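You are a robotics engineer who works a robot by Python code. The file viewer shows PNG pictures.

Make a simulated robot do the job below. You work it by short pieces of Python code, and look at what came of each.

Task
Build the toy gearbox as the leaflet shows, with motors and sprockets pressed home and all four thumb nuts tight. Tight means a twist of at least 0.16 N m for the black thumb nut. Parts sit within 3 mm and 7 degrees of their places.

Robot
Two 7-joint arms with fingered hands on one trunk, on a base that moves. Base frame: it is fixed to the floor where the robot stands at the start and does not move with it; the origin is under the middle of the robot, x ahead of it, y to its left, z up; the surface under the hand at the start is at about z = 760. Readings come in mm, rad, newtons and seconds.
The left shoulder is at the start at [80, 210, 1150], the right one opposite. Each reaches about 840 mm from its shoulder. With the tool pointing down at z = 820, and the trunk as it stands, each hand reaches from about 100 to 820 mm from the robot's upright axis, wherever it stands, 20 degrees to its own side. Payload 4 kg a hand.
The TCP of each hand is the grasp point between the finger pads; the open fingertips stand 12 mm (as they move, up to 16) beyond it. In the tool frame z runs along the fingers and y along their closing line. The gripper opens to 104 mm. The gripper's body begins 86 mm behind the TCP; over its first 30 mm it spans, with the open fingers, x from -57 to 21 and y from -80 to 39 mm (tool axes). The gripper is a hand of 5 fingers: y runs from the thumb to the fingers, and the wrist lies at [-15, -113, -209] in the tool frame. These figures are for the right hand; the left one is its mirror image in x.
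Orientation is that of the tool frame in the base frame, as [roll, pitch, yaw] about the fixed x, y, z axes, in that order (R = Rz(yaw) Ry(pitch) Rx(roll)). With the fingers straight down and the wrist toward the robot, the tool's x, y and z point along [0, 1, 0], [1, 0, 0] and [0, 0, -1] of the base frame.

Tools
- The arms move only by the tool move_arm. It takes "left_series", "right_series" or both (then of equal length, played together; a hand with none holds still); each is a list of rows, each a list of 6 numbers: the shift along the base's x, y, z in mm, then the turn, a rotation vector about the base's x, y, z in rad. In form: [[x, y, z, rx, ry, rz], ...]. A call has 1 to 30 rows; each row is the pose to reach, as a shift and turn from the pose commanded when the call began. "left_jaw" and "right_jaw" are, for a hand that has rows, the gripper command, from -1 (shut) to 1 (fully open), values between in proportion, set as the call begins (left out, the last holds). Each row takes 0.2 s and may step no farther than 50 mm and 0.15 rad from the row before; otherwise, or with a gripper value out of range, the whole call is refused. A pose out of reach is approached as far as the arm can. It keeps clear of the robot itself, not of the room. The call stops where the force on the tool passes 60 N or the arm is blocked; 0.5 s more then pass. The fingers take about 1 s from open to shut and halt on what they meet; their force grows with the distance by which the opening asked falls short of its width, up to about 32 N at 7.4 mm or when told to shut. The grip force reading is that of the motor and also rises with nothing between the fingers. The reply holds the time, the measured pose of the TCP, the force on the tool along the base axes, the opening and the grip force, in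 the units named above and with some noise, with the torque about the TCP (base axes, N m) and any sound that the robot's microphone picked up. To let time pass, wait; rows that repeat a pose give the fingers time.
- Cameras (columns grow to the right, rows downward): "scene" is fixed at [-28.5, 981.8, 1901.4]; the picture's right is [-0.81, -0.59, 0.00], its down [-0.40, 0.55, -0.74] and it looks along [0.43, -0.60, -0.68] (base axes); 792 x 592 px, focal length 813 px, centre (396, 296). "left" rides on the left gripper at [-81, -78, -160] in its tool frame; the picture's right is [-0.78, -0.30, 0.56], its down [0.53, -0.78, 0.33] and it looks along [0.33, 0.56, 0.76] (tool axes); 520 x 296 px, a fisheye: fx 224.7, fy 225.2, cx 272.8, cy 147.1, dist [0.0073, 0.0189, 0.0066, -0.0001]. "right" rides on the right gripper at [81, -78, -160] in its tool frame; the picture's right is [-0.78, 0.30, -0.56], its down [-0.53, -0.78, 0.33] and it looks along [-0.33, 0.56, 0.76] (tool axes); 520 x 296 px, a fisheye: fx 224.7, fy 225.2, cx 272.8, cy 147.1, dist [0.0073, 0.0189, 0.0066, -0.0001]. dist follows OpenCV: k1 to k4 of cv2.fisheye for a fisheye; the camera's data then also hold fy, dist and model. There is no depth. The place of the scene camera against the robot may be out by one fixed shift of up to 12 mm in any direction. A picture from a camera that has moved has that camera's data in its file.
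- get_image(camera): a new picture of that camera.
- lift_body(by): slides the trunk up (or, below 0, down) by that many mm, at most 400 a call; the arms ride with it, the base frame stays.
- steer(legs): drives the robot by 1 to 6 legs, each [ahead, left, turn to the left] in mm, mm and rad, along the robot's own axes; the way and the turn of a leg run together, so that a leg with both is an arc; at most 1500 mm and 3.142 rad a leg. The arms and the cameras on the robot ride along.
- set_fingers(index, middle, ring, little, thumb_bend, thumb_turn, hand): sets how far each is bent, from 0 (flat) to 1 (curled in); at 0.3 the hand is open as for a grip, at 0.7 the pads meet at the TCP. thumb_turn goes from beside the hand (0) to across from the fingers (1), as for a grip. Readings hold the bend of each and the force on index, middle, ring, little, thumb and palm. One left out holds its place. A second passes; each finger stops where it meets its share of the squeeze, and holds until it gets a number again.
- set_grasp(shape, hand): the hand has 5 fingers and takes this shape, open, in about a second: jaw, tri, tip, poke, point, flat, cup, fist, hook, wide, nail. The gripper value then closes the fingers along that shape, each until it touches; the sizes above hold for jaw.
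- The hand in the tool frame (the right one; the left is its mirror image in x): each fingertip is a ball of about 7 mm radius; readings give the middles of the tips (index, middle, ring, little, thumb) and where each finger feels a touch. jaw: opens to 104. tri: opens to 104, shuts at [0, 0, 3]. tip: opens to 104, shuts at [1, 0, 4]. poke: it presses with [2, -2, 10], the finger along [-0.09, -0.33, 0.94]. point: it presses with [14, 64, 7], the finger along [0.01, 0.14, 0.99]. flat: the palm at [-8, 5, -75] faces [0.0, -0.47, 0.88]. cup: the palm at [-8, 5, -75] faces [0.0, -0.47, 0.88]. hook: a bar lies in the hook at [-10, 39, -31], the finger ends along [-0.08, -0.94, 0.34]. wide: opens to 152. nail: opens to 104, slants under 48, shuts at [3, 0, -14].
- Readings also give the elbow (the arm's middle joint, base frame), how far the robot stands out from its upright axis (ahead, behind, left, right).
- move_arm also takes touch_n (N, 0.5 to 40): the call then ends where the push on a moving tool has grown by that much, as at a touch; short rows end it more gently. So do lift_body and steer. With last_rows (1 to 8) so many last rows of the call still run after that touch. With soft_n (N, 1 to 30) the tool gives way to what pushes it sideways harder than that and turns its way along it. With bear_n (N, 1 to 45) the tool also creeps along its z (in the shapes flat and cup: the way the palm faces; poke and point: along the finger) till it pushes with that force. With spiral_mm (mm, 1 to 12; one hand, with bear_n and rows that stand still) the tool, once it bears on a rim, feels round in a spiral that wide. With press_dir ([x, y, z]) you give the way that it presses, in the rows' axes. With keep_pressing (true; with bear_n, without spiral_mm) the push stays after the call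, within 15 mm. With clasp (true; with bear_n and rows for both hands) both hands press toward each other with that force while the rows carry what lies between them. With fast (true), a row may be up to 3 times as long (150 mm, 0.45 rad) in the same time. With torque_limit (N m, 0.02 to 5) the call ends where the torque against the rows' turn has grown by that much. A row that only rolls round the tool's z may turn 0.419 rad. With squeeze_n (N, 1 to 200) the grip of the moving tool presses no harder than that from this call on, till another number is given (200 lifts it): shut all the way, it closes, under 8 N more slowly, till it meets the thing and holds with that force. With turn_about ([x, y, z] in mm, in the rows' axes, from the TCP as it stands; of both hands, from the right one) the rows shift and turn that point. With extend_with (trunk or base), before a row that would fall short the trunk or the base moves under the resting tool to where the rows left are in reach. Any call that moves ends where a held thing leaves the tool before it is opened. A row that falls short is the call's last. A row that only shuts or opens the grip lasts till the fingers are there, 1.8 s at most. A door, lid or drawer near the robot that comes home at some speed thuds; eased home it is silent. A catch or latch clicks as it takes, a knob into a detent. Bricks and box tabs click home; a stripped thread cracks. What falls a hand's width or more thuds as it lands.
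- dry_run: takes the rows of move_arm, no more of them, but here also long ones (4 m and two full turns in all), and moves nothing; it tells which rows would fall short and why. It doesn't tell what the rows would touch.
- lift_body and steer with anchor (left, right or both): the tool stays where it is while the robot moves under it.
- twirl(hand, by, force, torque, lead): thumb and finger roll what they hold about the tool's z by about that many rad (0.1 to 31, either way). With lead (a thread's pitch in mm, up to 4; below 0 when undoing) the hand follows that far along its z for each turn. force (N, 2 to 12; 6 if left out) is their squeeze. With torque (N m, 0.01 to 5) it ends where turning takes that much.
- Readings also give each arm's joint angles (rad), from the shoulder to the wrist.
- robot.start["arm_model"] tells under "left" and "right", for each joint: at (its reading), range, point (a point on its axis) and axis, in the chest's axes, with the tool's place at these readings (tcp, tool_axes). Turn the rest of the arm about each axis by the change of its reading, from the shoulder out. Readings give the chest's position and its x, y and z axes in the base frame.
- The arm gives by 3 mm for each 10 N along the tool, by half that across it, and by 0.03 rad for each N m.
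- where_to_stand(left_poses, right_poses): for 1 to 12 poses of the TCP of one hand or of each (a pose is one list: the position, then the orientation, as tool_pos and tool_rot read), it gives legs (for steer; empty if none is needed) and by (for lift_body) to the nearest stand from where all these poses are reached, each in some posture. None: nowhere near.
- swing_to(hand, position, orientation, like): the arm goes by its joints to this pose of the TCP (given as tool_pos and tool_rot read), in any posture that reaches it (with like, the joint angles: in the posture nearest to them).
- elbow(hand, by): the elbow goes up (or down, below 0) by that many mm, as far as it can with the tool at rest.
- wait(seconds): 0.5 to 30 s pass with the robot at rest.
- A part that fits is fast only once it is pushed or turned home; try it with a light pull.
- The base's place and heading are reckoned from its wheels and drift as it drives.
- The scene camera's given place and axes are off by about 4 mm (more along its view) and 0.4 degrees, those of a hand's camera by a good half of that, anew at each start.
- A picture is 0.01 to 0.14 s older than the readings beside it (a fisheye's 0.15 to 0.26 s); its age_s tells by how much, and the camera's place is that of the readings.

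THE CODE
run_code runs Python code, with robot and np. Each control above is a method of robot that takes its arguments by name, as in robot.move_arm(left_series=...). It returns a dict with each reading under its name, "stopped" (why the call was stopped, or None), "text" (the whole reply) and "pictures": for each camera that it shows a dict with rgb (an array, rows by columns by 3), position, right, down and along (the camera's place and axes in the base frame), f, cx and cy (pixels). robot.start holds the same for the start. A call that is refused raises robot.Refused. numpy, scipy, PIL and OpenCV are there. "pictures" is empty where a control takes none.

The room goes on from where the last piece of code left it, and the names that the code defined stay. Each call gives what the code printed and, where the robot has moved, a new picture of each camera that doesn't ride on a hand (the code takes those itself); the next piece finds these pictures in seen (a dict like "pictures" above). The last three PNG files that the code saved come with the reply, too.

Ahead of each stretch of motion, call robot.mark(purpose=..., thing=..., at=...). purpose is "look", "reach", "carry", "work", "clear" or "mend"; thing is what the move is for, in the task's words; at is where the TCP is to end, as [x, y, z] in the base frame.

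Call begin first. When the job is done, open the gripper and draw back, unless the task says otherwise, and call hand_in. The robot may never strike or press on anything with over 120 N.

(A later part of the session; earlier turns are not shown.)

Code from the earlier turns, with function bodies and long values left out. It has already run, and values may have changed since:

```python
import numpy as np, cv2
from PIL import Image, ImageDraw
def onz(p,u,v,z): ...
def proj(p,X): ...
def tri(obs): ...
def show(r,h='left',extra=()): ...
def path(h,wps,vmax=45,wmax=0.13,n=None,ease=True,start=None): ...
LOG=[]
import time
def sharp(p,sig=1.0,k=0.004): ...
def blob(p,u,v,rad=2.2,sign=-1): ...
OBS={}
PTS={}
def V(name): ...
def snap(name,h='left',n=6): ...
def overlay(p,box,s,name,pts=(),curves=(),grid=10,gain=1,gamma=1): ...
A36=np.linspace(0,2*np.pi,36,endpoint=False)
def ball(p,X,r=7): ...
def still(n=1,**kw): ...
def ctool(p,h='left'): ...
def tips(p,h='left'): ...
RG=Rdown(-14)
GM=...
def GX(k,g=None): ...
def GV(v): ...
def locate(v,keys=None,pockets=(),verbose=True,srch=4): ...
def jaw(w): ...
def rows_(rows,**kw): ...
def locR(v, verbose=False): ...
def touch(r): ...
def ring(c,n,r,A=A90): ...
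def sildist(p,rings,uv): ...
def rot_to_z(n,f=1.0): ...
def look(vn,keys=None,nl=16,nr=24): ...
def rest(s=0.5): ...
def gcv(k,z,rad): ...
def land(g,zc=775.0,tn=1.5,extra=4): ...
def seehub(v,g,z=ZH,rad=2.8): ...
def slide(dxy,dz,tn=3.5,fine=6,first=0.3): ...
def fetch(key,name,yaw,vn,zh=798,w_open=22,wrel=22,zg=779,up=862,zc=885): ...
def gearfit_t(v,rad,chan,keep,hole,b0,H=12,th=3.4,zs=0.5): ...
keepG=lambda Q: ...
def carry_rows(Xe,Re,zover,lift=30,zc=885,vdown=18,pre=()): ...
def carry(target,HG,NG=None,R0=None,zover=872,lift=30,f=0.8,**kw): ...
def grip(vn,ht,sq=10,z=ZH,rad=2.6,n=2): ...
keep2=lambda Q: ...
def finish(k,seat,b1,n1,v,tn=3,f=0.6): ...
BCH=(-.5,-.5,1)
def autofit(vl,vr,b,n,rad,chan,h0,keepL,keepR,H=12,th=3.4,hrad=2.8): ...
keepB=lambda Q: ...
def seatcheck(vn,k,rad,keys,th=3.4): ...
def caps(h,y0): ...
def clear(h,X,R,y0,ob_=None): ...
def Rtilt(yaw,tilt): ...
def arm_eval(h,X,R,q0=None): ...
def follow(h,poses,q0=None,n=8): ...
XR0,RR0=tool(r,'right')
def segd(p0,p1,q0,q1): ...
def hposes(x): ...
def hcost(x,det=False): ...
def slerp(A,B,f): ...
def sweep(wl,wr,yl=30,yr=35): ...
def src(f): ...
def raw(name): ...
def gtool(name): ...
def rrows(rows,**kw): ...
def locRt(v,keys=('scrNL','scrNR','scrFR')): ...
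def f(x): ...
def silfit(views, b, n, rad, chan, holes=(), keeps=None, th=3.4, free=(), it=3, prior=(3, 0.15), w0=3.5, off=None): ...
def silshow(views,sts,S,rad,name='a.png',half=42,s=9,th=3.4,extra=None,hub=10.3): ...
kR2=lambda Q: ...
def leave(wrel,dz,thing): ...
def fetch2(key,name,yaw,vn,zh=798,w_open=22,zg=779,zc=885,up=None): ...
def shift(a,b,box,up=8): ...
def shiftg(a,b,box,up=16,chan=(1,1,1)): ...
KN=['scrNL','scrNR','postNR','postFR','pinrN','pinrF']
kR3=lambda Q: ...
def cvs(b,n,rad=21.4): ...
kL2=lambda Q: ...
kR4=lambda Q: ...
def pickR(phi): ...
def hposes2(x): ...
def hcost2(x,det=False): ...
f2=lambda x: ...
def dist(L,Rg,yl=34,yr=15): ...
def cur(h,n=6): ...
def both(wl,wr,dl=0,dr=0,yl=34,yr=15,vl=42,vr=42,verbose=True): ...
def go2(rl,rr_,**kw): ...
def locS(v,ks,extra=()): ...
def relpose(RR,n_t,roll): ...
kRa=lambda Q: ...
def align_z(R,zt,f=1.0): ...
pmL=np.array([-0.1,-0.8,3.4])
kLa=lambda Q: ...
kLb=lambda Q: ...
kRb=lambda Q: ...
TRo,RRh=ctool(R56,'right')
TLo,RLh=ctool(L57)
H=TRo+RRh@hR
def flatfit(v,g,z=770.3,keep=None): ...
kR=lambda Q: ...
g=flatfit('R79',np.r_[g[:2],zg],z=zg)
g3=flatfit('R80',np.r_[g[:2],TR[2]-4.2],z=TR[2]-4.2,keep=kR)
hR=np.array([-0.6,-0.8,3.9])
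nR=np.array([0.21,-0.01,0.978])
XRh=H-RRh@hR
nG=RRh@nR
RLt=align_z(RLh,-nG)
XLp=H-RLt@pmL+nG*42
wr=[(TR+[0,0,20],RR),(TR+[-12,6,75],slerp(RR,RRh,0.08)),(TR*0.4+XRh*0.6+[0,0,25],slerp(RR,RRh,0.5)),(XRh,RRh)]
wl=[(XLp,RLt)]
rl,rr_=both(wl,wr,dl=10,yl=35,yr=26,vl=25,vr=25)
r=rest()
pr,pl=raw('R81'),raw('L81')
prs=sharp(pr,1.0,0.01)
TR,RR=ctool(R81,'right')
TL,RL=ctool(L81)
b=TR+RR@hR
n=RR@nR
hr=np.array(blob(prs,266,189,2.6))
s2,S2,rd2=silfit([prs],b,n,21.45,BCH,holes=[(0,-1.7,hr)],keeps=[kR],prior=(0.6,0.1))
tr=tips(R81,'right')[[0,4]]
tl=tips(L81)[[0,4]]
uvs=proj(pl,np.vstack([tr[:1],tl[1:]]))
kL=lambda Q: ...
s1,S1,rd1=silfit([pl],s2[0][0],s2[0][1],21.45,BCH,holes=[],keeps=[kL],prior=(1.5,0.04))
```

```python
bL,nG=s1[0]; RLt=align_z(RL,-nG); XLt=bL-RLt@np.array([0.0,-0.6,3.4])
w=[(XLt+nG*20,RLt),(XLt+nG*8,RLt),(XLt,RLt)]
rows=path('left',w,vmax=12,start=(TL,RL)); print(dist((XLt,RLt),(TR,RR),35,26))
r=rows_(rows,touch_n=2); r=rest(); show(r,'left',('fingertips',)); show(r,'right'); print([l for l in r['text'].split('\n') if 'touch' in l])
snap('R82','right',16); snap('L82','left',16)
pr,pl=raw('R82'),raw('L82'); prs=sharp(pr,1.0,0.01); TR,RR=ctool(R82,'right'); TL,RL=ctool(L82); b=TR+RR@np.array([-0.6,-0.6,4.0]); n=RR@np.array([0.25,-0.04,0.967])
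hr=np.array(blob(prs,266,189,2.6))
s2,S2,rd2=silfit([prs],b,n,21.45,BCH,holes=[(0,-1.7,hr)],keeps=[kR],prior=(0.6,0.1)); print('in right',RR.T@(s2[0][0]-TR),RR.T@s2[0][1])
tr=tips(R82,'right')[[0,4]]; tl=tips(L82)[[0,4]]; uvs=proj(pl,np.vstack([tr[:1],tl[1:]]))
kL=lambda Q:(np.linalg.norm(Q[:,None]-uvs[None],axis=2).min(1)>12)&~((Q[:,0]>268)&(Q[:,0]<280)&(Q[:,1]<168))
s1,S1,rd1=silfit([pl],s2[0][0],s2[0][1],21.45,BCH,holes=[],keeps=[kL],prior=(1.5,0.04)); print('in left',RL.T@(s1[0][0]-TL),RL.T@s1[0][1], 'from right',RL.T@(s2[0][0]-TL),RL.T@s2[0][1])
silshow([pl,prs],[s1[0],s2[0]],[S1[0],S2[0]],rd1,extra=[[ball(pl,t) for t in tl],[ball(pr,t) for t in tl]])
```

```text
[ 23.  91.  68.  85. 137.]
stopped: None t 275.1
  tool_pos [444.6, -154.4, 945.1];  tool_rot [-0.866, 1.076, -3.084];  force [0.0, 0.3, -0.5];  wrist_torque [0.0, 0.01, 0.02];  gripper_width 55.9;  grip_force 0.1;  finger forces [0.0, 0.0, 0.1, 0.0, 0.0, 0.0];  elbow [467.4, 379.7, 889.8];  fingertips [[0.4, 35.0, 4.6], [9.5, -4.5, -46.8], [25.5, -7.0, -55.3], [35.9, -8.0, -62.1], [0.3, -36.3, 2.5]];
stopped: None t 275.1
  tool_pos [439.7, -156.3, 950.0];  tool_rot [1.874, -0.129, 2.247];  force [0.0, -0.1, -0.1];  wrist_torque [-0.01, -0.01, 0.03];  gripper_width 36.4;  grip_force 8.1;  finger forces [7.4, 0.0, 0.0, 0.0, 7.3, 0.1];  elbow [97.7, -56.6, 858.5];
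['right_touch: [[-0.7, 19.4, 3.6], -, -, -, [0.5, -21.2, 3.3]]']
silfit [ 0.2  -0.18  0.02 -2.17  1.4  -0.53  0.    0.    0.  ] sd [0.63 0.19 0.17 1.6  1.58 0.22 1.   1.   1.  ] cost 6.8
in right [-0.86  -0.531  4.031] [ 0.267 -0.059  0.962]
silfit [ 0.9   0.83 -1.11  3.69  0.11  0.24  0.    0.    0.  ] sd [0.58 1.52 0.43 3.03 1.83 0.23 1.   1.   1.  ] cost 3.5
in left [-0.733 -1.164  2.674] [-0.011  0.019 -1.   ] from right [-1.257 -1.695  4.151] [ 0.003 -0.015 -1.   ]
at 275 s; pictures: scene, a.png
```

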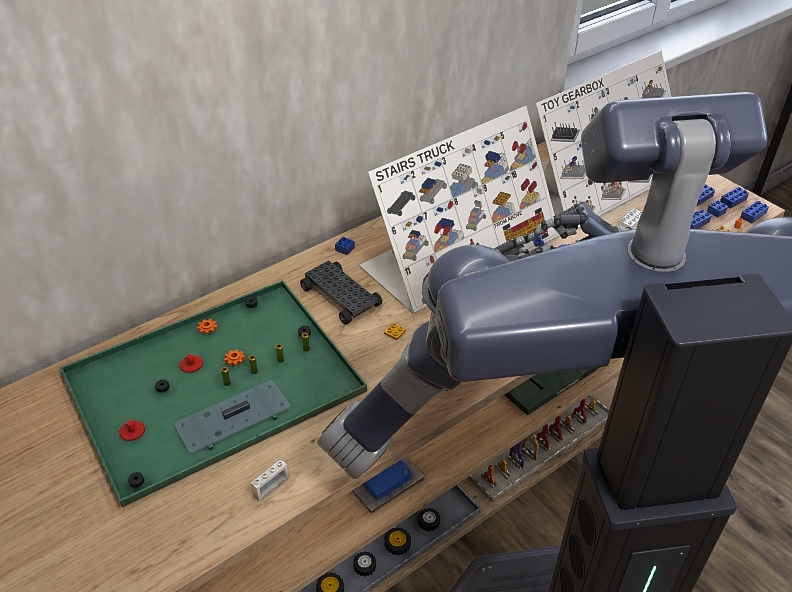

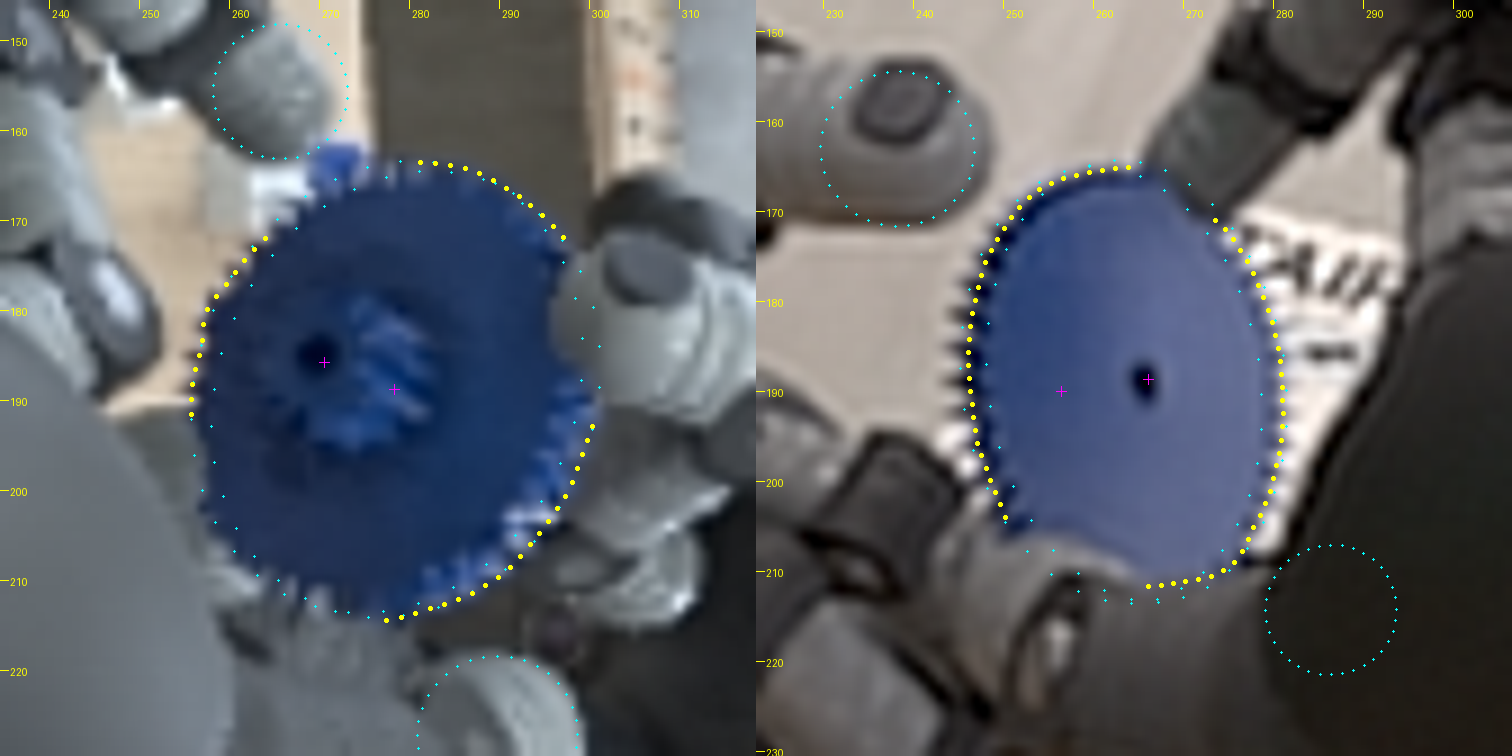

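```python
d=RL@np.array([-0.7,-0.5,-0.5]); r=rows_([d,d]); 
r=still(2,left_jaw=-1,squeeze_n=8); r=rest(); show(r,'left',('fingertips',)); show(r,'right',('fingertips',)); print([l for l in r['text'].split('\n') if 'touch' in l])
snap('R83','right',12); snap('L83','left',12)
pr,pl=raw('R83'),raw('L83'); prs=sharp(pr,1.0,0.01); TR,RR=ctool(R83,'right'); TL,RL=ctool(L83)
tl=tips(L83)[[0,4]]; tr=tips(R83,'right')[[0,4]]
im1=overlay(pl,(225,138,335,238),7,None,curves=[ball(pl,t) for t in list(tl)],gamma=0.8)
im2=overlay(prs,(207,138,317,238),7,None,curves=[ball(pr,t) for t in list(tr)],gamma=0.8)
im=Image.new('RGB',(1540,700)); im.paste(im1,(0,0)); im.paste(im2,(770,0)); im.save('a.png')
```

```text
stopped: None t 277.7
  tool_pos [445.9, -154.7, 945.3];  tool_rot [-0.864, 1.077, -3.08];  force [-0.7, -1.7, 0.1];  wrist_torque [0.01, 0.02, 0.01];  gripper_width 35.7;  grip_force 8.4;  finger forces [8.5, 0.0, 0.0, 0.0, 8.1, 0.0];  elbow [466.8, 381.8, 891.1];  fingertips [[-0.1, 24.8, 4.7], [9.2, -3.1, -57.5], [24.7, -5.4, -63.6], [36.1, -7.4, -69.2], [0.6, -26.9, 3.1]];
stopped: None t 277.7
  tool_pos [439.8, -156.2, 950.2];  tool_rot [1.875, -0.128, 2.246];  force [-0.4, 1.6, 0.9];  wrist_torque [-0.03, -0.03, 0.03];  gripper_width 35.8;  grip_force 7.5;  finger forces [7.6, 0.0, 0.0, 0.0, 6.9, 0.0];  elbow [97.7, -56.6, 858.5];  fingertips [[0.6, 24.0, 4.3], [-8.8, -3.8, -59.0], [-24.8, -4.9, -64.7], [-37.5, -4.9, -70.4], [0.1, -26.9, 2.9]];
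['left_touch: [[-0.7, 19.9, 4.2], -, -, -, [-1.0, -22.8, 3.4]]', 'right_touch: [[0.6, 20.0, 3.7], -, -, -, [-0.2, -21.9, 3.7]]']
at 278 s; pictures: scene, a.png
```

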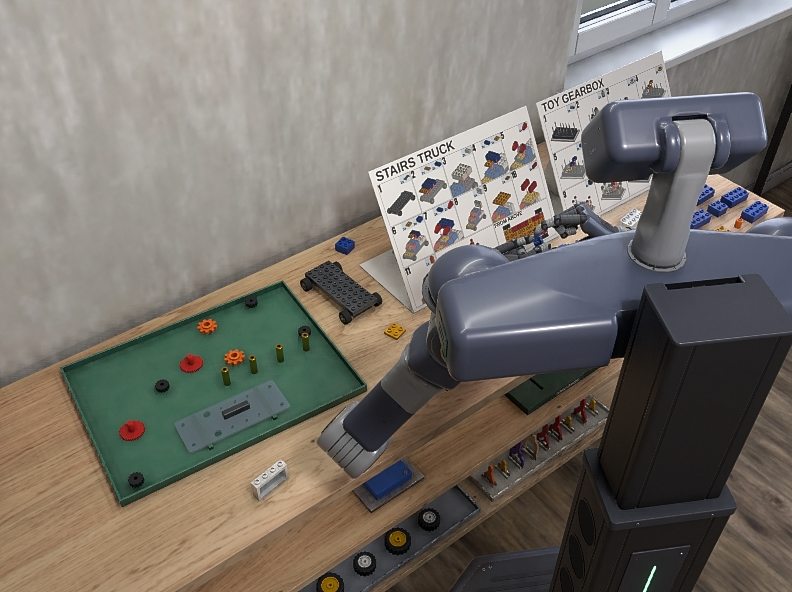

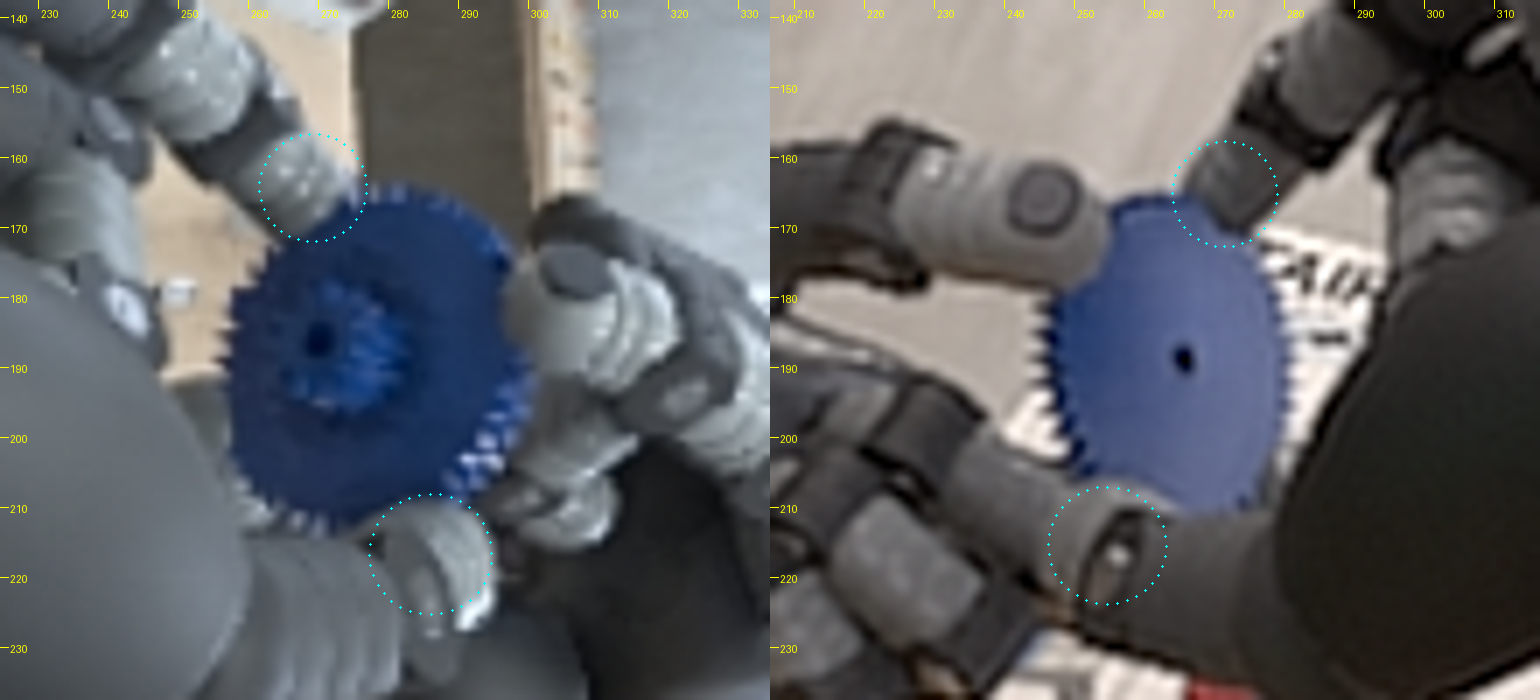

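```python
r=rrows([[0,0,0]]*2,right_jaw=jaw(60)); show(r,'left',('fingertips',)); print([l for l in r['text'].split('\n') if 'touch' in l])
time.sleep(0.2); snap('R84','right',12); snap('L84','left',12)
pr,pl=raw('R84'),raw('L84'); prs=sharp(pr,1.0,0.01); TR,RR=ctool(R84,'right'); TL,RL=ctool(L84)
if touch(r):
    b=TL+RL@np.array([-0.5,-1.2,3.5]); n=-RL[:,2]
    kL=lambda Q:(np.hypot(Q[:,0]-268,Q[:,1]-165)>11)&(np.hypot(Q[:,0]-287,Q[:,1]-216)>12)&~((Q[:,0]>268)&(Q[:,0]<279)&(Q[:,1]<168))
    hl=np.array(blob(pl,270,186,2.6)); hr=np.array(blob(prs,265.5,188.5,2.6))
    kR2=lambda Q:(np.hypot(Q[:,0]-248,Q[:,1]-170)>11)&(np.hypot(Q[:,0]-281,Q[:,1]-206)>8)
    sts,S,rd=silfit([pl,prs],b,n,21.5,BCH,holes=[(0,10.3,hl),(1,-1.7,hr)],keeps=[kL,kR2],prior=(0.6,0.1),off=2)
    NG=RL.T@sts[0][1]; HG=RL.T@(sts[0][0]-TL)-1.7*NG; print(HG,NG); silshow([pl,prs],sts,S,rd)
    Re=rot_to_z(RG@NG,0.9)@RG; Xe=GX('pinbN')+[0,0,5]-Re@HG; nG=sts[0][1]
    wr=[(TR-nG*25,RR),(TR-nG*70+[0,0,-5],slerp(RR,RR0,0.12)),(np.array([310,-315,905]),slerp(RR,RR0,0.6)),(np.array([236.2,-380.2,828.8]),RR0)]
    wl=[(np.array([425,-210,925]),slerp(RL,Re,0.5)),(Xe+[2,8,45],slerp(RL,Re,0.95)),(Xe+[0,0,18],Re),(Xe,Re)]
    rl,rr_=both(wl,wr,dl=4,yl=26,yr=45,vl=32,vr=42)
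```

```text
stopped: None t 279.4
  tool_pos [446.0, -154.5, 945.5];  tool_rot [-0.864, 1.077, -3.08];  force [-0.1, -0.6, 0.4];  wrist_torque [0.01, -0.01, 0.0];  gripper_width 35.6;  grip_force 7.9;  finger forces [8.3, 0.0, 0.1, 0.0, 8.3, 0.0];  elbow [466.8, 381.8, 891.1];  fingertips [[-0.1, 24.2, 4.5], [9.1, -1.8, -57.0], [25.6, -5.1, -65.2], [36.1, -5.5, -71.0], [0.6, -26.9, 3.1]];
  >> right joints allow a turn about the tool's z of: [3.84, -1.92]
['left_touch: [[-1.2, 19.6, 4.2], -, -, -, [-0.7, -22.9, 3.1]]']
silfit [ 0.12  0.23  0.06 -2.71 -0.07  0.26  1.26 -1.08  2.73] sd [0.25 0.56 0.18 1.1  1.37 0.16 1.51 0.71 0.26] cost 9.3
[-0.639 -1.23   4.974] [ 0.01  -0.025 -1.   ]
[ 446. -152.  944.] [ 429. -175.  957.] [ 35.  93.  66.  89. 140.]
[ 446. -152.  944.] [ 413. -201.  965.] [ 56.  93.  76.  89. 140.]
[ 446. -152.  944.] [ 401. -219.  967.] [ 76.  93.  83.  89. 140.]
[ 446. -152.  944.] [ 386. -238.  963.] [ 93.  93.  90.  89. 140.]
[ 445. -155.  943.] [ 370. -255.  954.] [107.  93.  91. 100. 142.]
[ 443. -161.  942.] [ 355. -272.  943.] [120.  93.  92. 112. 147.]
[ 440. -167.  940.] [ 339. -287.  930.] [134.  90.  95. 121. 148.]
[ 437. -174.  938.] [ 324. -302.  916.] [149.  86. 100. 114. 149.]
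[ 434. -182.  935.] [ 308. -316.  904.] [163.  81.  99. 103. 150.]
[ 432. -190.  932.] [ 294. -330.  891.] [177.  77.  89.  92. 151.]
[ 429. -198.  929.] [ 279. -344.  877.] [191.  74.  85.  80. 152.]
[ 426. -207.  926.] [ 265. -357.  862.] [205.  71.  89.  67. 153.]
[ 423. -217.  923.] [ 250. -369.  846.] [213.  69. 101.  53. 154.]
[ 420. -228.  920.] [ 240. -377.  834.] [203.  69. 112.  43. 155.]
[ 416. -240.  917.] [ 236. -380.  829.] [194.  69. 118.  39. 155.]
[ 413. -253.  913.] [ 236. -380.  829.] [184.  65. 118.  39. 155.]
[ 410. -266.  909.] [ 236. -380.  829.] [165.  62. 118.  39. 155.]
[ 406. -278.  902.] [ 236. -380.  829.] [147.  57. 118.  39. 153.]
[ 403. -290.  894.] [ 236. -380.  829.] [129.  50. 118.  39. 151.]
[ 401. -301.  875.] [ 236. -380.  829.] [105.  33. 118.  39. 143.]
[ 400. -303.  854.] [ 236. -380.  829.] [ 90.  17. 118.  39. 133.]
[ 400. -303.  845.] [ 236. -380.  829.] [ 85.  12. 118.  39. 128.]
every row is in reach
at 279 s; pictures: scene, a.png
```

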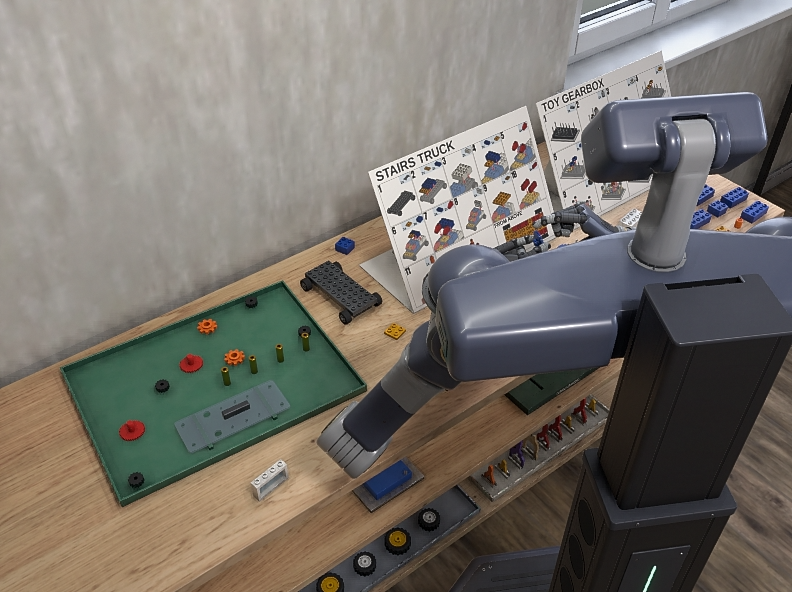

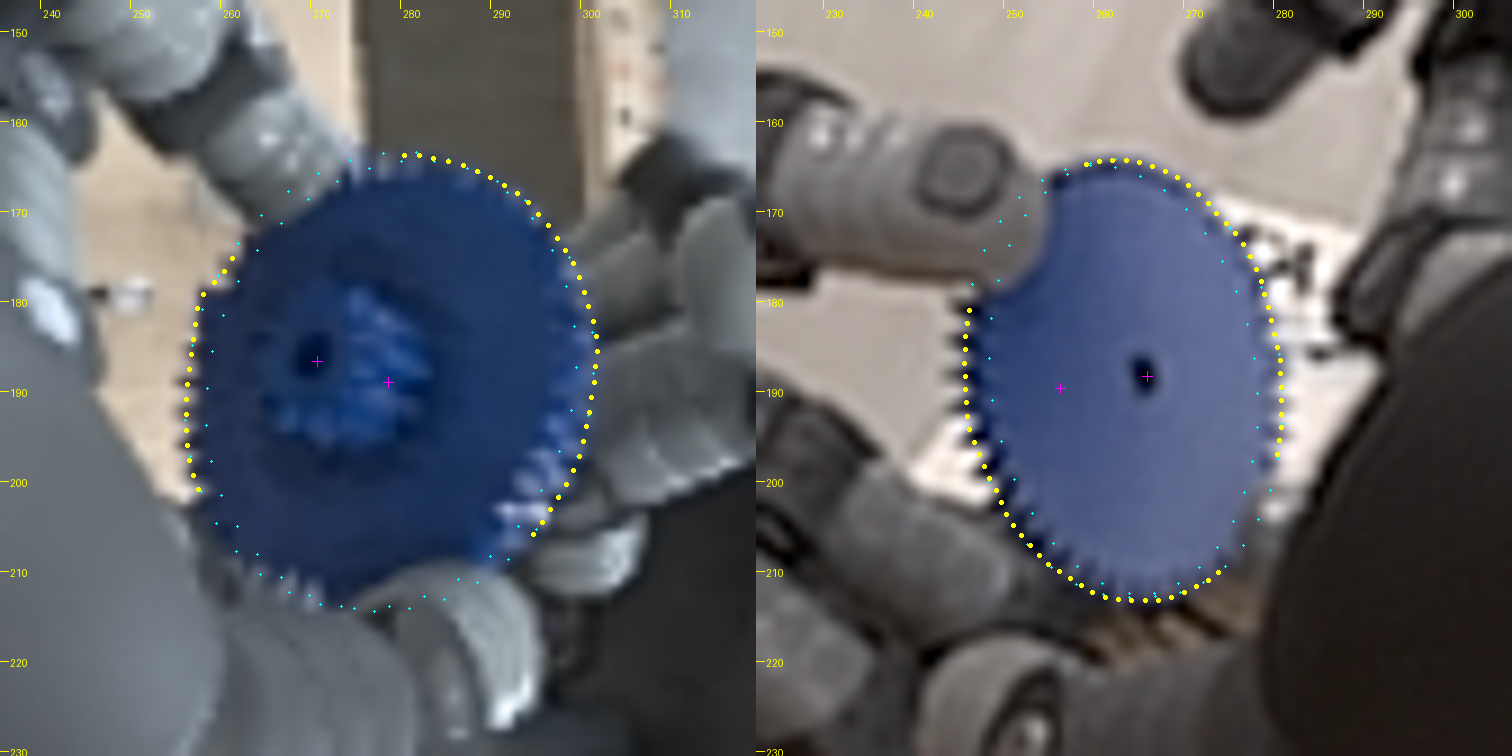

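```python
rl2=np.vstack([rl[:-1],[rl[-2]*0.3+rl[-1]*0.7],rl[-1:]]); rr2=np.vstack([rr_[:1]*0.4,rr_])
robot.mark(purpose='carry',thing='second blue gear',at=[round(float(x)) for x in Xe])
r=go2(rl2,rr2,right_jaw=1); print(r['stopped']); r=rest(); show(r,'left',('fingertips',)); print(touch(r))
if touch(r):
    T,R=look('85',KN); b=T+R@HG; n=R@NG; print(b-GX('pinbN'),n)
    pl=GV('L85'); q=sharp(GV('R85'),1.0,0.01); hl=np.array(blob(pl,270,186,2.8)); print(hl)
    kL=lambda Q:(np.hypot(Q[:,0]-268,Q[:,1]-165)>10)&(np.hypot(Q[:,0]-287,Q[:,1]-216)>11)
    u,v_=proj(q,b); kR3=lambda Q:(abs(Q[:,0]-u)>11)
    sts,S,rd=silfit([pl,q],b+1.7*n,n,21.5,BCH,holes=[(0,10.3,hl)],keeps=[kL,kR3],prior=(0.7,0.1),off=0.7)
    bm,n1=sts[0]; b1=bm-1.7*n1; print(b1-GX('pinbN'),n1,'in tool',R.T@(b1-T),R.T@n1)
    silshow([pl,q],sts,S,rd,half=32,s=12)
```

```text
None
stopped: None t 285.8
  tool_pos [399.4, -304.0, 845.6];  tool_rot [-3.116, -0.011, 1.328];  force [-0.2, -0.7, 0.9];  wrist_torque [0.01, 0.0, -0.01];  gripper_width 34.9;  grip_force 8.0;  finger forces [7.3, 0.1, 0.1, 0.0, 7.3, 0.0];  elbow [418.7, 5.4, 1111.0];  fingertips [[-0.1, 24.2, 4.5], [9.1, -1.8, -57.0], [25.4, -3.9, -64.8], [36.1, -5.5, -71.0], [-0.6, -26.8, 3.3]];
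['left_touch: [[-1.3, 19.6, 3.5], -, -, -, [-2.2, -22.1, 2.6]]']
L85 delta [0.04 0.31 0.82] [-0.2  0.4 -0.3] {'scrNL': [0.1, -0.0], 'scrNR': [-0.0, 0.0], 'postNR': [-0.1, -0.2], 'pinrN': [-0.5, 0.0], 'pinrF': [0.8, 0.3]}
[-0.108 -1.908  5.081] [ 0.002 -0.     1.   ]
[270.942 185.675]
silfit [ 0.16 -0.34  0.3  -4.3  -2.26  0.16 -0.24 -0.51  0.2 ] sd [0.32 0.22 0.52 0.86 1.18 0.11 0.66 0.37 0.46] cost 7.3
[ 0.016 -2.173  5.387] [ 0.024 -0.043  0.999] in tool [-0.863 -1.055  4.661] [-0.026  0.007 -1.   ]
at 297 s; pictures: scene, a.png
```

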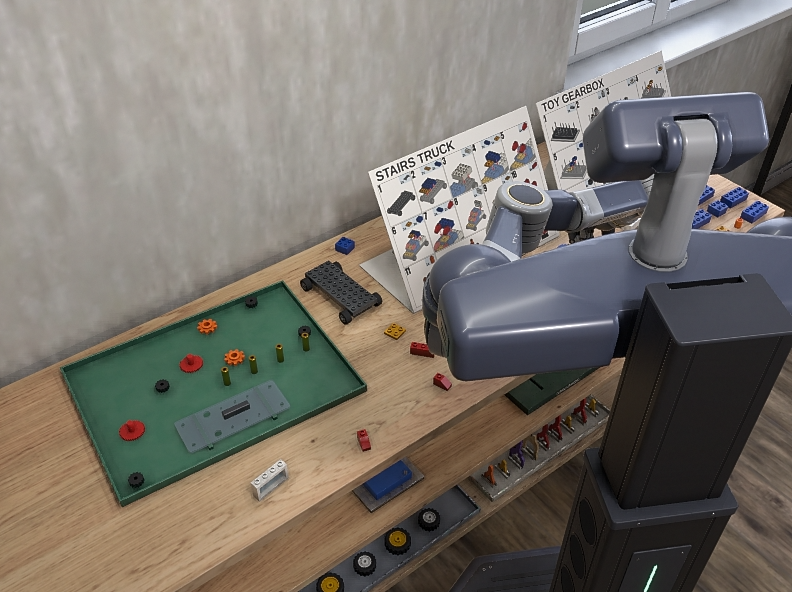

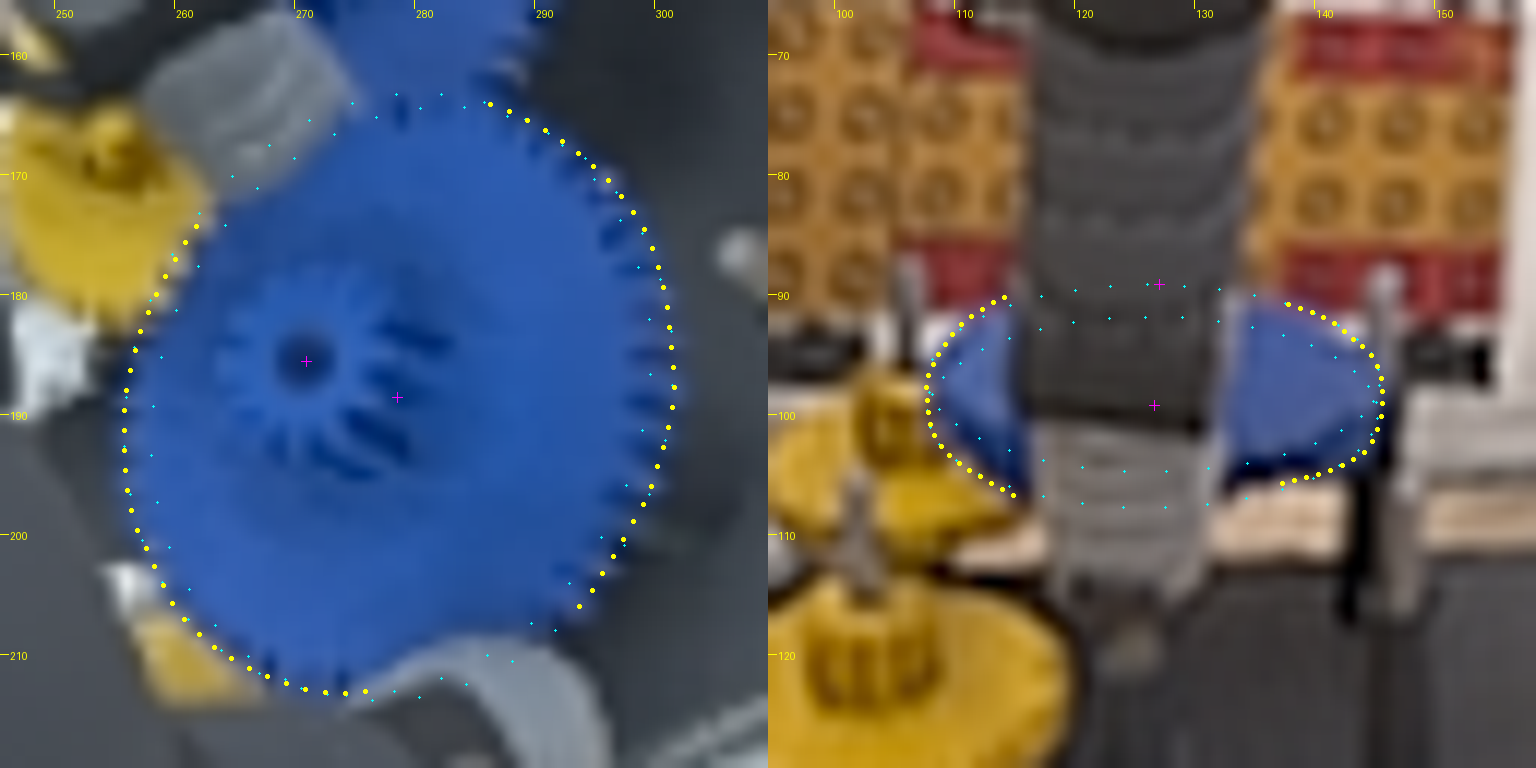

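```python
HG=R.T@(b1-T); NG=R.T@n1
robot.mark(purpose='carry',thing='second blue gear',at=[399,-302,831])
r=finish('pinbN',36.8,b1,n1,'L85',tn=3,f=0.7); show(r,extra=('fingertips',)); print(touch(r))
time.sleep(0.2); snap('L86',n=4); snap('R86','right',6); locate('L86',KN); locR('R86'); T,R=gtool('L86'); b=T+R@HG; n=R@NG; print(b-GX('pinbN'),b[2]-GM['zb'])
cv=[ring(b,n,21.4,A36),ring(b+3.4*n,n,21.4,A36)]; q=sharp(GV('R86'),1.0,0.01); u,v_=np.round(proj(q,b)).astype(int)
im1=overlay(GV('L86'),(245,150,325,230),8,None,curves=cv,pts=[GX('pinbN')],gamma=0.8); im2=overlay(q,(u-35,v_-25,u+35,v_+28),12,None,curves=cv,gamma=0.8)
im=Image.new('RGB',(im1.width+im2.width,640)); im.paste(im1,(0,0)); im.paste(im2,(im1.width,0)); im.save('b.png')
```

```text
corr [-0.09  2.31  0.  ] [-0.03  -0.017  0.   ] dz 14.2
stopped: None t 300.0
  tool_pos [399.3, -302.7, 832.2];  tool_rot [-3.137, 0.014, 1.329];  force [1.7, 0.1, 1.4];  wrist_torque [-0.01, -0.04, 0.03];  gripper_width 34.3;  grip_force 8.2;  finger forces [8.8, 0.0, 0.0, 0.0, 6.9, 0.0];  elbow [424.3, 7.3, 1112.7];  fingertips [[0.1, 25.5, 4.3], [9.1, -1.8, -57.0], [25.4, -3.9, -64.8], [36.1, -5.5, -71.0], [-0.3, -27.4, 2.6]];
  >> left joints allow a turn about the tool's z of: [2.443, -0.349]
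['left_touch: [[-0.9, 21.3, 3.6], -, -, -, [-0.5, -21.3, 2.9]]']
L86 delta [-0.7  -0.44 -0.02] [ 0.   0.1 -0.7] {'scrNL': [0.0, 0.0], 'scrNR': [0.0, -0.0], 'postNR': [-0.1, 0.1], 'pinrN': [-0.8, -0.3]}
[-0.53  -0.089 -7.903] 37.67608913142931
at 304 s; pictures: scene, b.png
```

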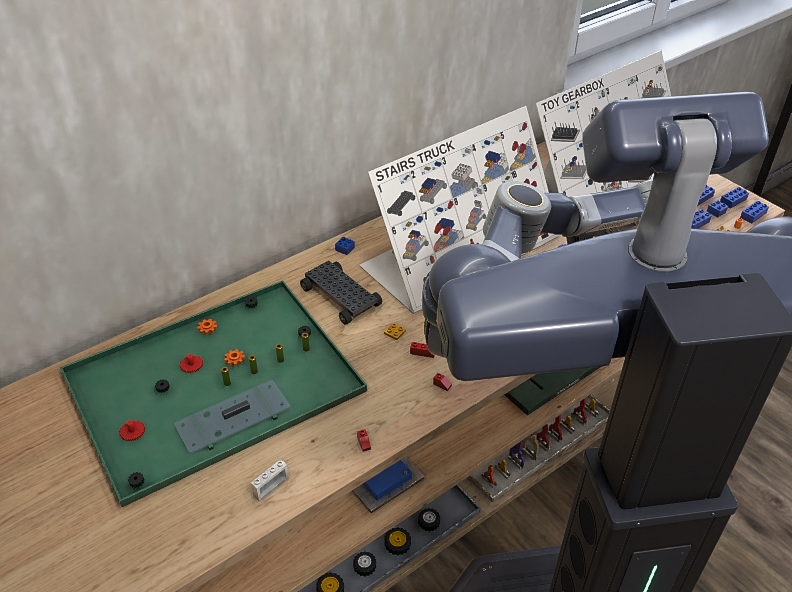

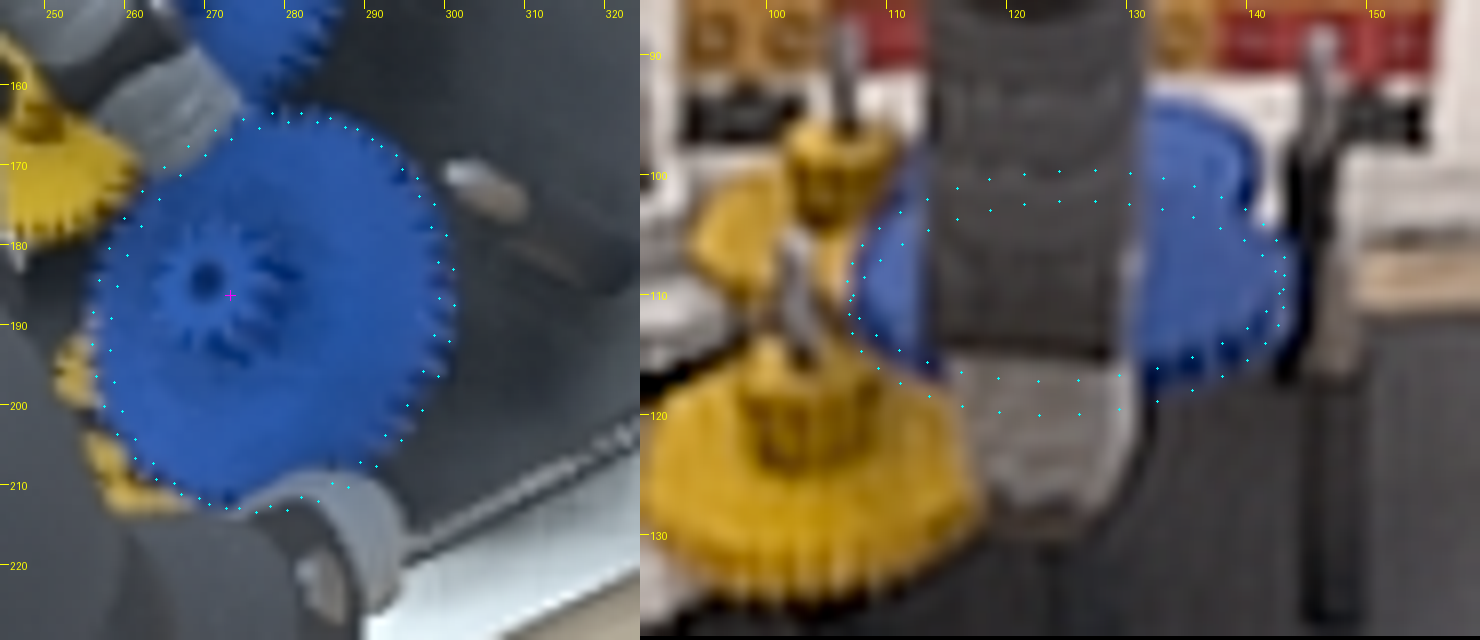

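```python
r=leave(46,22,'second blue gear'); print([l for l in r['text'].split('\n') if 'heard' in l]); time.sleep(0.2)
T,R=look('87',KN,nl=10,nr=20); up_=np.array([0,0,1.])
bb=np.r_[GX('pinbN')[:2],GM['zb']+25]; cv=[ring(bb,up_,21.4,A36),ring(bb+[0,0,3.4],up_,21.4,A36)]
q=sharp(GV('R87'),1.0,0.004); u,v_=np.round(proj(q,bb)).astype(int)
im1=overlay(GV('L87'),(250,145,340,235),7,None,curves=cv,pts=[GX('pinbN')],gamma=0.8); im2=overlay(q,(u-40,v_-35,u+40,v_+22),11,None,curves=cv,gamma=0.8)
im=Image.new('RGB',(im1.width+im2.width,630)); im.paste(im1,(0,0)); im.paste(im2,(im1.width,0)); im.save('b.png')
```

```text
left at [398.7, -302.8, 854.0] None [0.0, 0.0, 0.0, 0.0, 0.1, 0.0]
[]
L87 delta [-0.51 -0.07 -0.09] [ 0.2 -0.2  0.2] {'scrNR': [0.0, -0.0], 'postNR': [0.1, 0.3], 'pinrN': [-0.7, -0.3]}
at 319 s; pictures: scene, b.png
```

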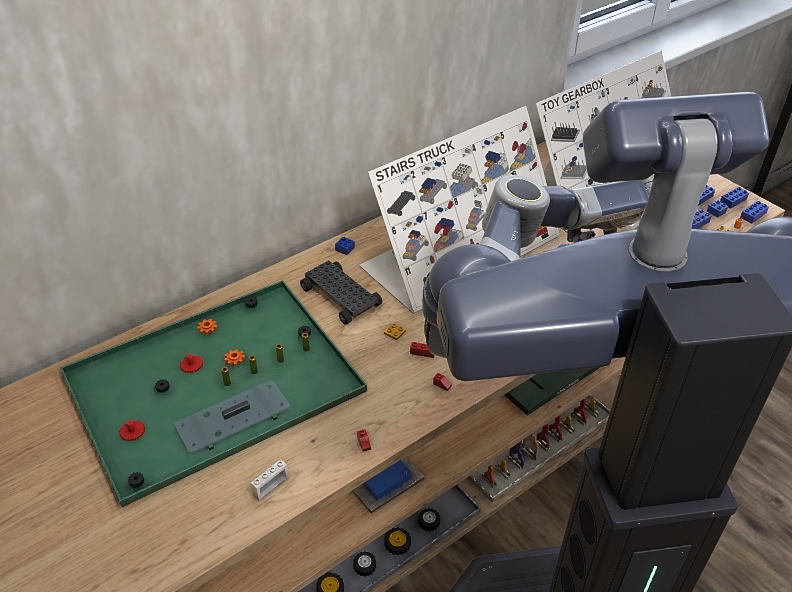

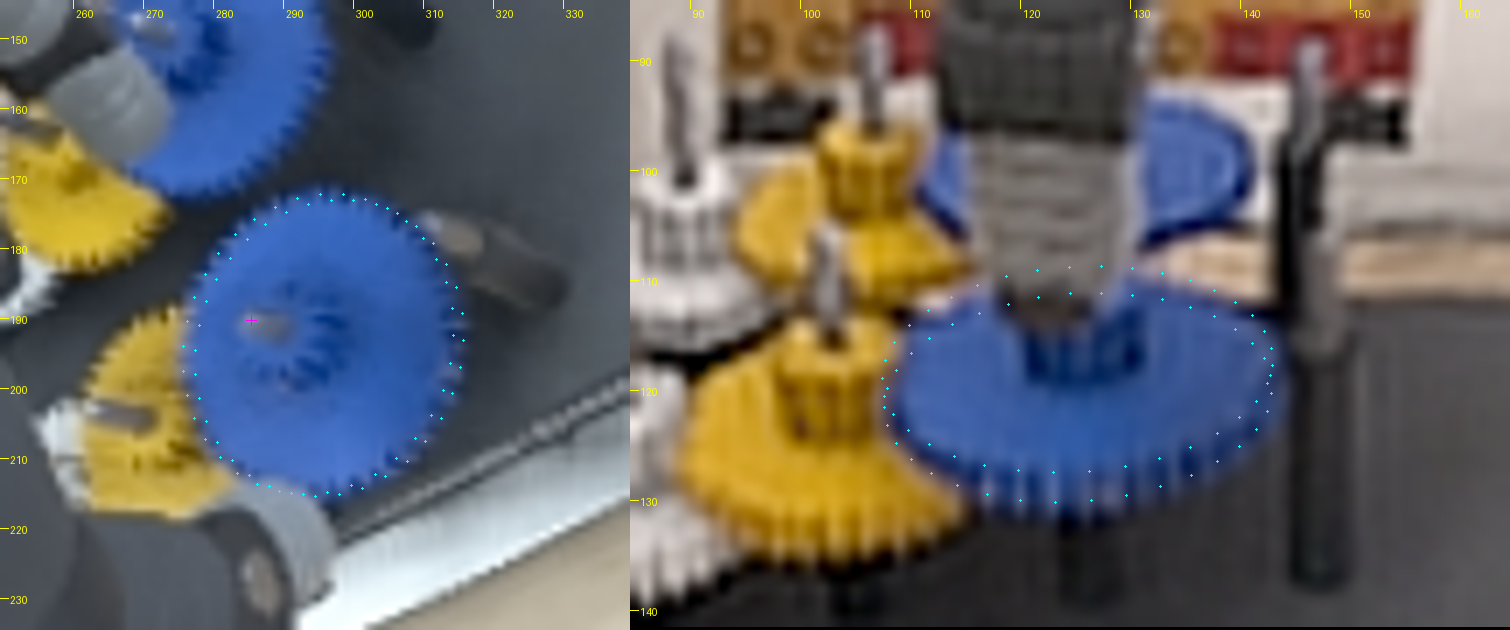

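```python
for l in LOG:
    if l['left_grip_force']>1 and l['time']<172:
        t=[x for x in l['text'].split('\n') if x.startswith('left_touch')]
        f=l['left_fingertips']; print(l['time'],np.round(l['left_tool_pos']).astype(int).tolist(),l['left_gripper_width'],l['left_grip_force'],l['left_finger forces'][0],f[0],f[4],t[0][12:] if t else '')
print({k:PTS[k] for k in PTS if k.startswith('red')}, {k:OBS[k] for k in OBS if k.startswith(('redB','nutD'))})
```

```text
15.4 [952, 306, 791] 18.6 19.7 19.3 [0.5, 14.4, 4.0] [-1.2, -17.0, 3.0] [[-0.1, 11.3, 4.0], -, -, -, [-1.4, -13.0, 2.8]]
20.5 [467, -248, 876] 17.6 20.2 18.4 [0.5, 14.4, 4.0] [-1.2, -17.0, 3.0] [[-0.4, 10.9, 4.1], -, -, -, [-0.9, -12.0, 2.5]]
21.9 [464, -245, 820] 17.5 20.2 18.2 [-0.3, 14.0, 3.5] [0.7, -16.1, 2.9] [[0.3, 11.5, 4.3], -, -, -, [0.5, -12.0, 3.2]]
22.4 [465, -246, 816] 17.5 19.9 18.2 [0.2, 15.1, 3.6] [0.7, -16.1, 2.9] [[0.1, 11.0, 3.8], -, -, -, [0.1, -11.1, 3.0]]
24.3 [466, -248, 805] 17.4 19.7 18.3 [-0.7, 13.8, 4.2] [0.7, -16.1, 2.9] [[0.6, 11.2, 4.0], -, -, -, [0.9, -11.3, 2.5]]
29.5 [466, -248, 819] 0.1 15.3 0.1 [-1.9, 2.0, 4.3] [1.0, -5.5, 2.9] 
30.6 [466, -248, 817] 0.1 14.5 32.2 [-2.0, 0.7, 3.0] [2.0, -7.3, 3.6] [[-1.2, -0.3, 6.4], -, -, -, -]
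38.0 [920, 545, 792] 31.6 2.0 0.0 [-0.3, 23.1, 3.8] [-0.3, -23.4, 3.1] 
39.1 [920, 545, 792] 21.1 22.2 18.5 [-0.3, 16.2, 2.9] [0.0, -16.3, 1.8] [[-0.3, 12.1, 3.6], -, -, -, [0.2, -11.4, 2.3]]
40.3 [918, 544, 816] 20.3 21.9 19.6 [-0.8, 16.8, 3.7] [-0.9, -15.4, 1.9] [[-1.0, 13.0, 3.1], -, -, -, [-0.5, -9.9, 2.0]]
47.2 [416, -234, 826] 19.7 22.1 19.0 [-0.2, 16.3, 2.8] [-1.2, -15.1, 1.9] [[-0.5, 12.7, 2.8], -, -, -, [-0.5, -9.6, 2.1]]
50.0 [415, -233, 804] 19.9 21.9 18.3 [0.3, 15.8, 3.1] [0.0, -16.1, 1.5] [[0.2, 13.5, 3.2], -, [27.1, -1.3, -42.5], -, [-0.2, -10.5, 2.2]]
55.2 [416, -235, 819] 0.0 14.9 0.0 [-1.2, 3.1, 3.1] [1.6, -4.8, 3.3] 
56.5 [417, -237, 816] 0.0 14.9 0.0 [-2.1, 2.2, 3.8] [3.5, -5.1, 3.1] 
64.3 [824, 148, 779] 10.8 14.1 3.9 [-0.7, 12.5, 3.4] [0.4, -14.2, 3.1] [[1.0, 12.6, 11.5], -, -, -, [3.6, -14.6, 9.8]]
65.8 [823, 151, 798] 10.6 6.7 6.0 [-0.9, 11.3, 4.4] [-0.1, -13.8, 2.9] [[-2.2, 13.1, 12.7], -, -, -, [-1.0, -15.1, 11.3]]
70.6 [464, -268, 855] 8.4 13.5 11.2 [-4.2, 11.0, 3.1] [1.6, -14.3, 2.7] [[-3.6, 13.2, 11.8], -, -, -, [0.5, -16.1, 11.2]]
71.3 [462, -265, 853] 8.4 14.1 11.2 [-4.2, 11.0, 3.1] [1.6, -14.3, 2.7] [[-3.3, 13.2, 12.2], -, -, -, [1.2, -16.1, 11.3]]
74.3 [462, -266, 842] 8.0 14.1 11.2 [-4.2, 11.0, 3.1] [2.4, -13.9, 3.0] [[-2.6, 12.5, 12.1], -, -, -, [1.0, -17.0, 11.1]]
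77.9 [463, -266, 818] 8.0 13.3 12.1 [-4.1, 9.8, 4.4] [2.4, -13.9, 3.0] [[-1.2, 12.1, 12.4], -, -, -, [0.9, -16.6, 11.4]]
95.7 [406, -256, 853] 15.1 2.6 1.7 [-0.4, 18.1, 4.4] [-0.1, -8.9, 3.1] [[0.3, 18.6, 10.7], -, -, -, [3.4, -9.6, 12.2]]
96.7 [408, -252, 851] 15.1 2.9 1.9 [-0.4, 18.1, 4.4] [-0.1, -8.9, 3.1] [[-0.1, 18.0, 11.8], -, -, -, [2.9, -10.1, 11.4]]
100.2 [407, -252, 817] 15.0 2.8 1.5 [0.5, 16.8, 3.9] [-0.1, -8.9, 3.1] [[-1.4, 19.8, 10.6], -, -, -, [2.2, -10.6, 9.7]]
109.9 [650, 229, 777] 21.3 6.5 5.9 [-0.8, 15.8, 4.2] [-0.2, -17.1, 3.1] [[0.3, 16.6, 11.2], -, -, -, [2.4, -17.7, 10.9]]
110.8 [650, 229, 777] 20.9 9.8 8.4 [0.6, 16.6, 3.5] [-0.2, -17.1, 3.1] [[2.2, 16.7, 11.0], -, -, -, [1.6, -19.0, 11.1]]
112.4 [650, 229, 788] 20.7 5.0 2.6 [-0.5, 15.2, 3.9] [-0.2, -17.1, 3.1] [[1.9, 16.4, 11.5], -, -, -, [1.0, -18.9, 11.0]]
119.2 [456, -288, 856] 20.9 4.6 2.4 [0.1, 15.9, 3.7] [-0.6, -16.0, 1.9] [[1.7, 16.5, 10.5], -, -, -, [0.9, -18.3, 10.5]]
120.4 [456, -287, 852] 20.9 4.3 2.3 [0.1, 15.9, 3.7] [-0.6, -16.0, 1.9] [[2.3, 17.8, 11.0], -, -, -, [1.5, -17.9, 10.9]]
123.5 [455, -287, 823] 21.2 4.2 2.1 [0.2, 15.8, 3.5] [-0.6, -17.2, 2.1] [[1.8, 16.5, 11.1], -, -, -, [-0.7, -19.1, 11.0]]
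134.6 [898, 217, 779] 16.0 9.5 7.5 [0.3, 16.3, 4.5] [-0.2, -16.6, 2.7] [[-1.6, 17.7, 12.5], -, -, -, [-1.1, -18.0, 12.4]]
141.1 [406, -277, 853] 13.8 4.2 4.5 [-0.1, 14.9, 3.5] [-0.2, -16.6, 2.7] [[-1.9, 17.2, 11.5], -, -, -, [-2.7, -19.7, 12.5]]
144.5 [407, -277, 825] 13.7 4.8 4.5 [-0.1, 14.9, 3.5] [-0.2, -16.6, 2.7] [[-2.4, 17.2, 12.1], -, -, -, [-1.8, -19.3, 11.5]]
155.7 [947, 413, 778] 23.1 10.2 3.6 [-0.7, 17.6, 4.4] [-0.5, -19.4, 3.3] [[-0.3, 17.6, 11.2], -, -, -, [2.1, -21.6, 11.5]]
163.0 [452, -316, 856] 18.6 4.5 3.8 [-0.1, 18.2, 4.2] [-0.4, -18.2, 3.6] [[-3.1, 19.6, 11.9], -, -, -, [2.4, -20.4, 12.1]]
164.2 [451, -313, 854] 17.5 4.8 0.1 [-1.9, 12.2, 2.9] [-0.5, -13.1, 2.3] 
165.5 [450, -313, 855] 0.0 10.6 0.0 [-1.9, 3.1, 4.3] [0.5, -6.1, 3.1] 
{'redA': array([891.728, 350.351, 788.074])} {'nutD': {'S0': (np.float64(135.13657098675534), np.float64(477.64238837380685))}, 'redB': {'S0': (129.2, 422), 'L12': (335, 245)}}
at 319 s; pictures: none, as the robot has not moved
```

```python
sc=V('S0'); PTS['redB']=tri([(V(v),*uv) for v,uv in OBS['redB'].items()])[0]; print(PTS['redB'],onz(sc,129.2,422,788)); PTS['nutD']=onz(sc,*OBS['nutD']['S0'],778.3); print(PTS['nutD'])
fetch2('redA','red gear',0,'88',zh=803,w_open=22,zg=784)
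RCH=(1,-0.5,-0.5); p=raw('L88'); g0=PTS['redA'].copy()
u,v_=np.round(proj(p,g0)).astype(int)
def redc(b,n=up_,rad=22,Hs=23.5,rs=5): return [ring(b,n,rad,A36),ring(b+3.4*n,n,rad,A36),ring(b+Hs*n,n,rs,A36)]
im1=overlay(p,(u-35,v_-40,u+45,v_+40),10,None,pts=[g0],curves=redc(np.r_[g0[:2],764.5]),gamma=0.8)
q=sharp(GV('R88'),1.0,0.004); im2=overlay(q,(80,75,160,155),10,None,curves=cv,gamma=0.8)
im=Image.new('RGB',(1600,800)); im.paste(im1,(0,0)); im.paste(im2,(800,0)); im.save('a.png')
```

```text
[858.109 522.095 787.904] [858.395 522.36  788.   ]
[767.809 590.224 778.3  ]
stopped: None t 330.3
  tool_pos [893.6, 350.6, 806.3];  tool_rot [3.14, -0.003, 1.567];  force [1.4, 0.0, -0.1];  wrist_torque [-0.03, 0.01, -0.03];  gripper_width 22.8;  grip_force 0.1;  finger forces [0.1, 0.0, 0.0, 0.0, 0.0, 0.1];  elbow [550.4, 504.9, 1153.6];  fingertips [[-0.3, 18.1, 3.5], [8.9, -3.7, -46.9], [25.7, -6.6, -54.8], [35.6, -8.3, -62.3], [0.2, -18.7, 2.5]];
at 340 s; pictures: scene, a.png
```

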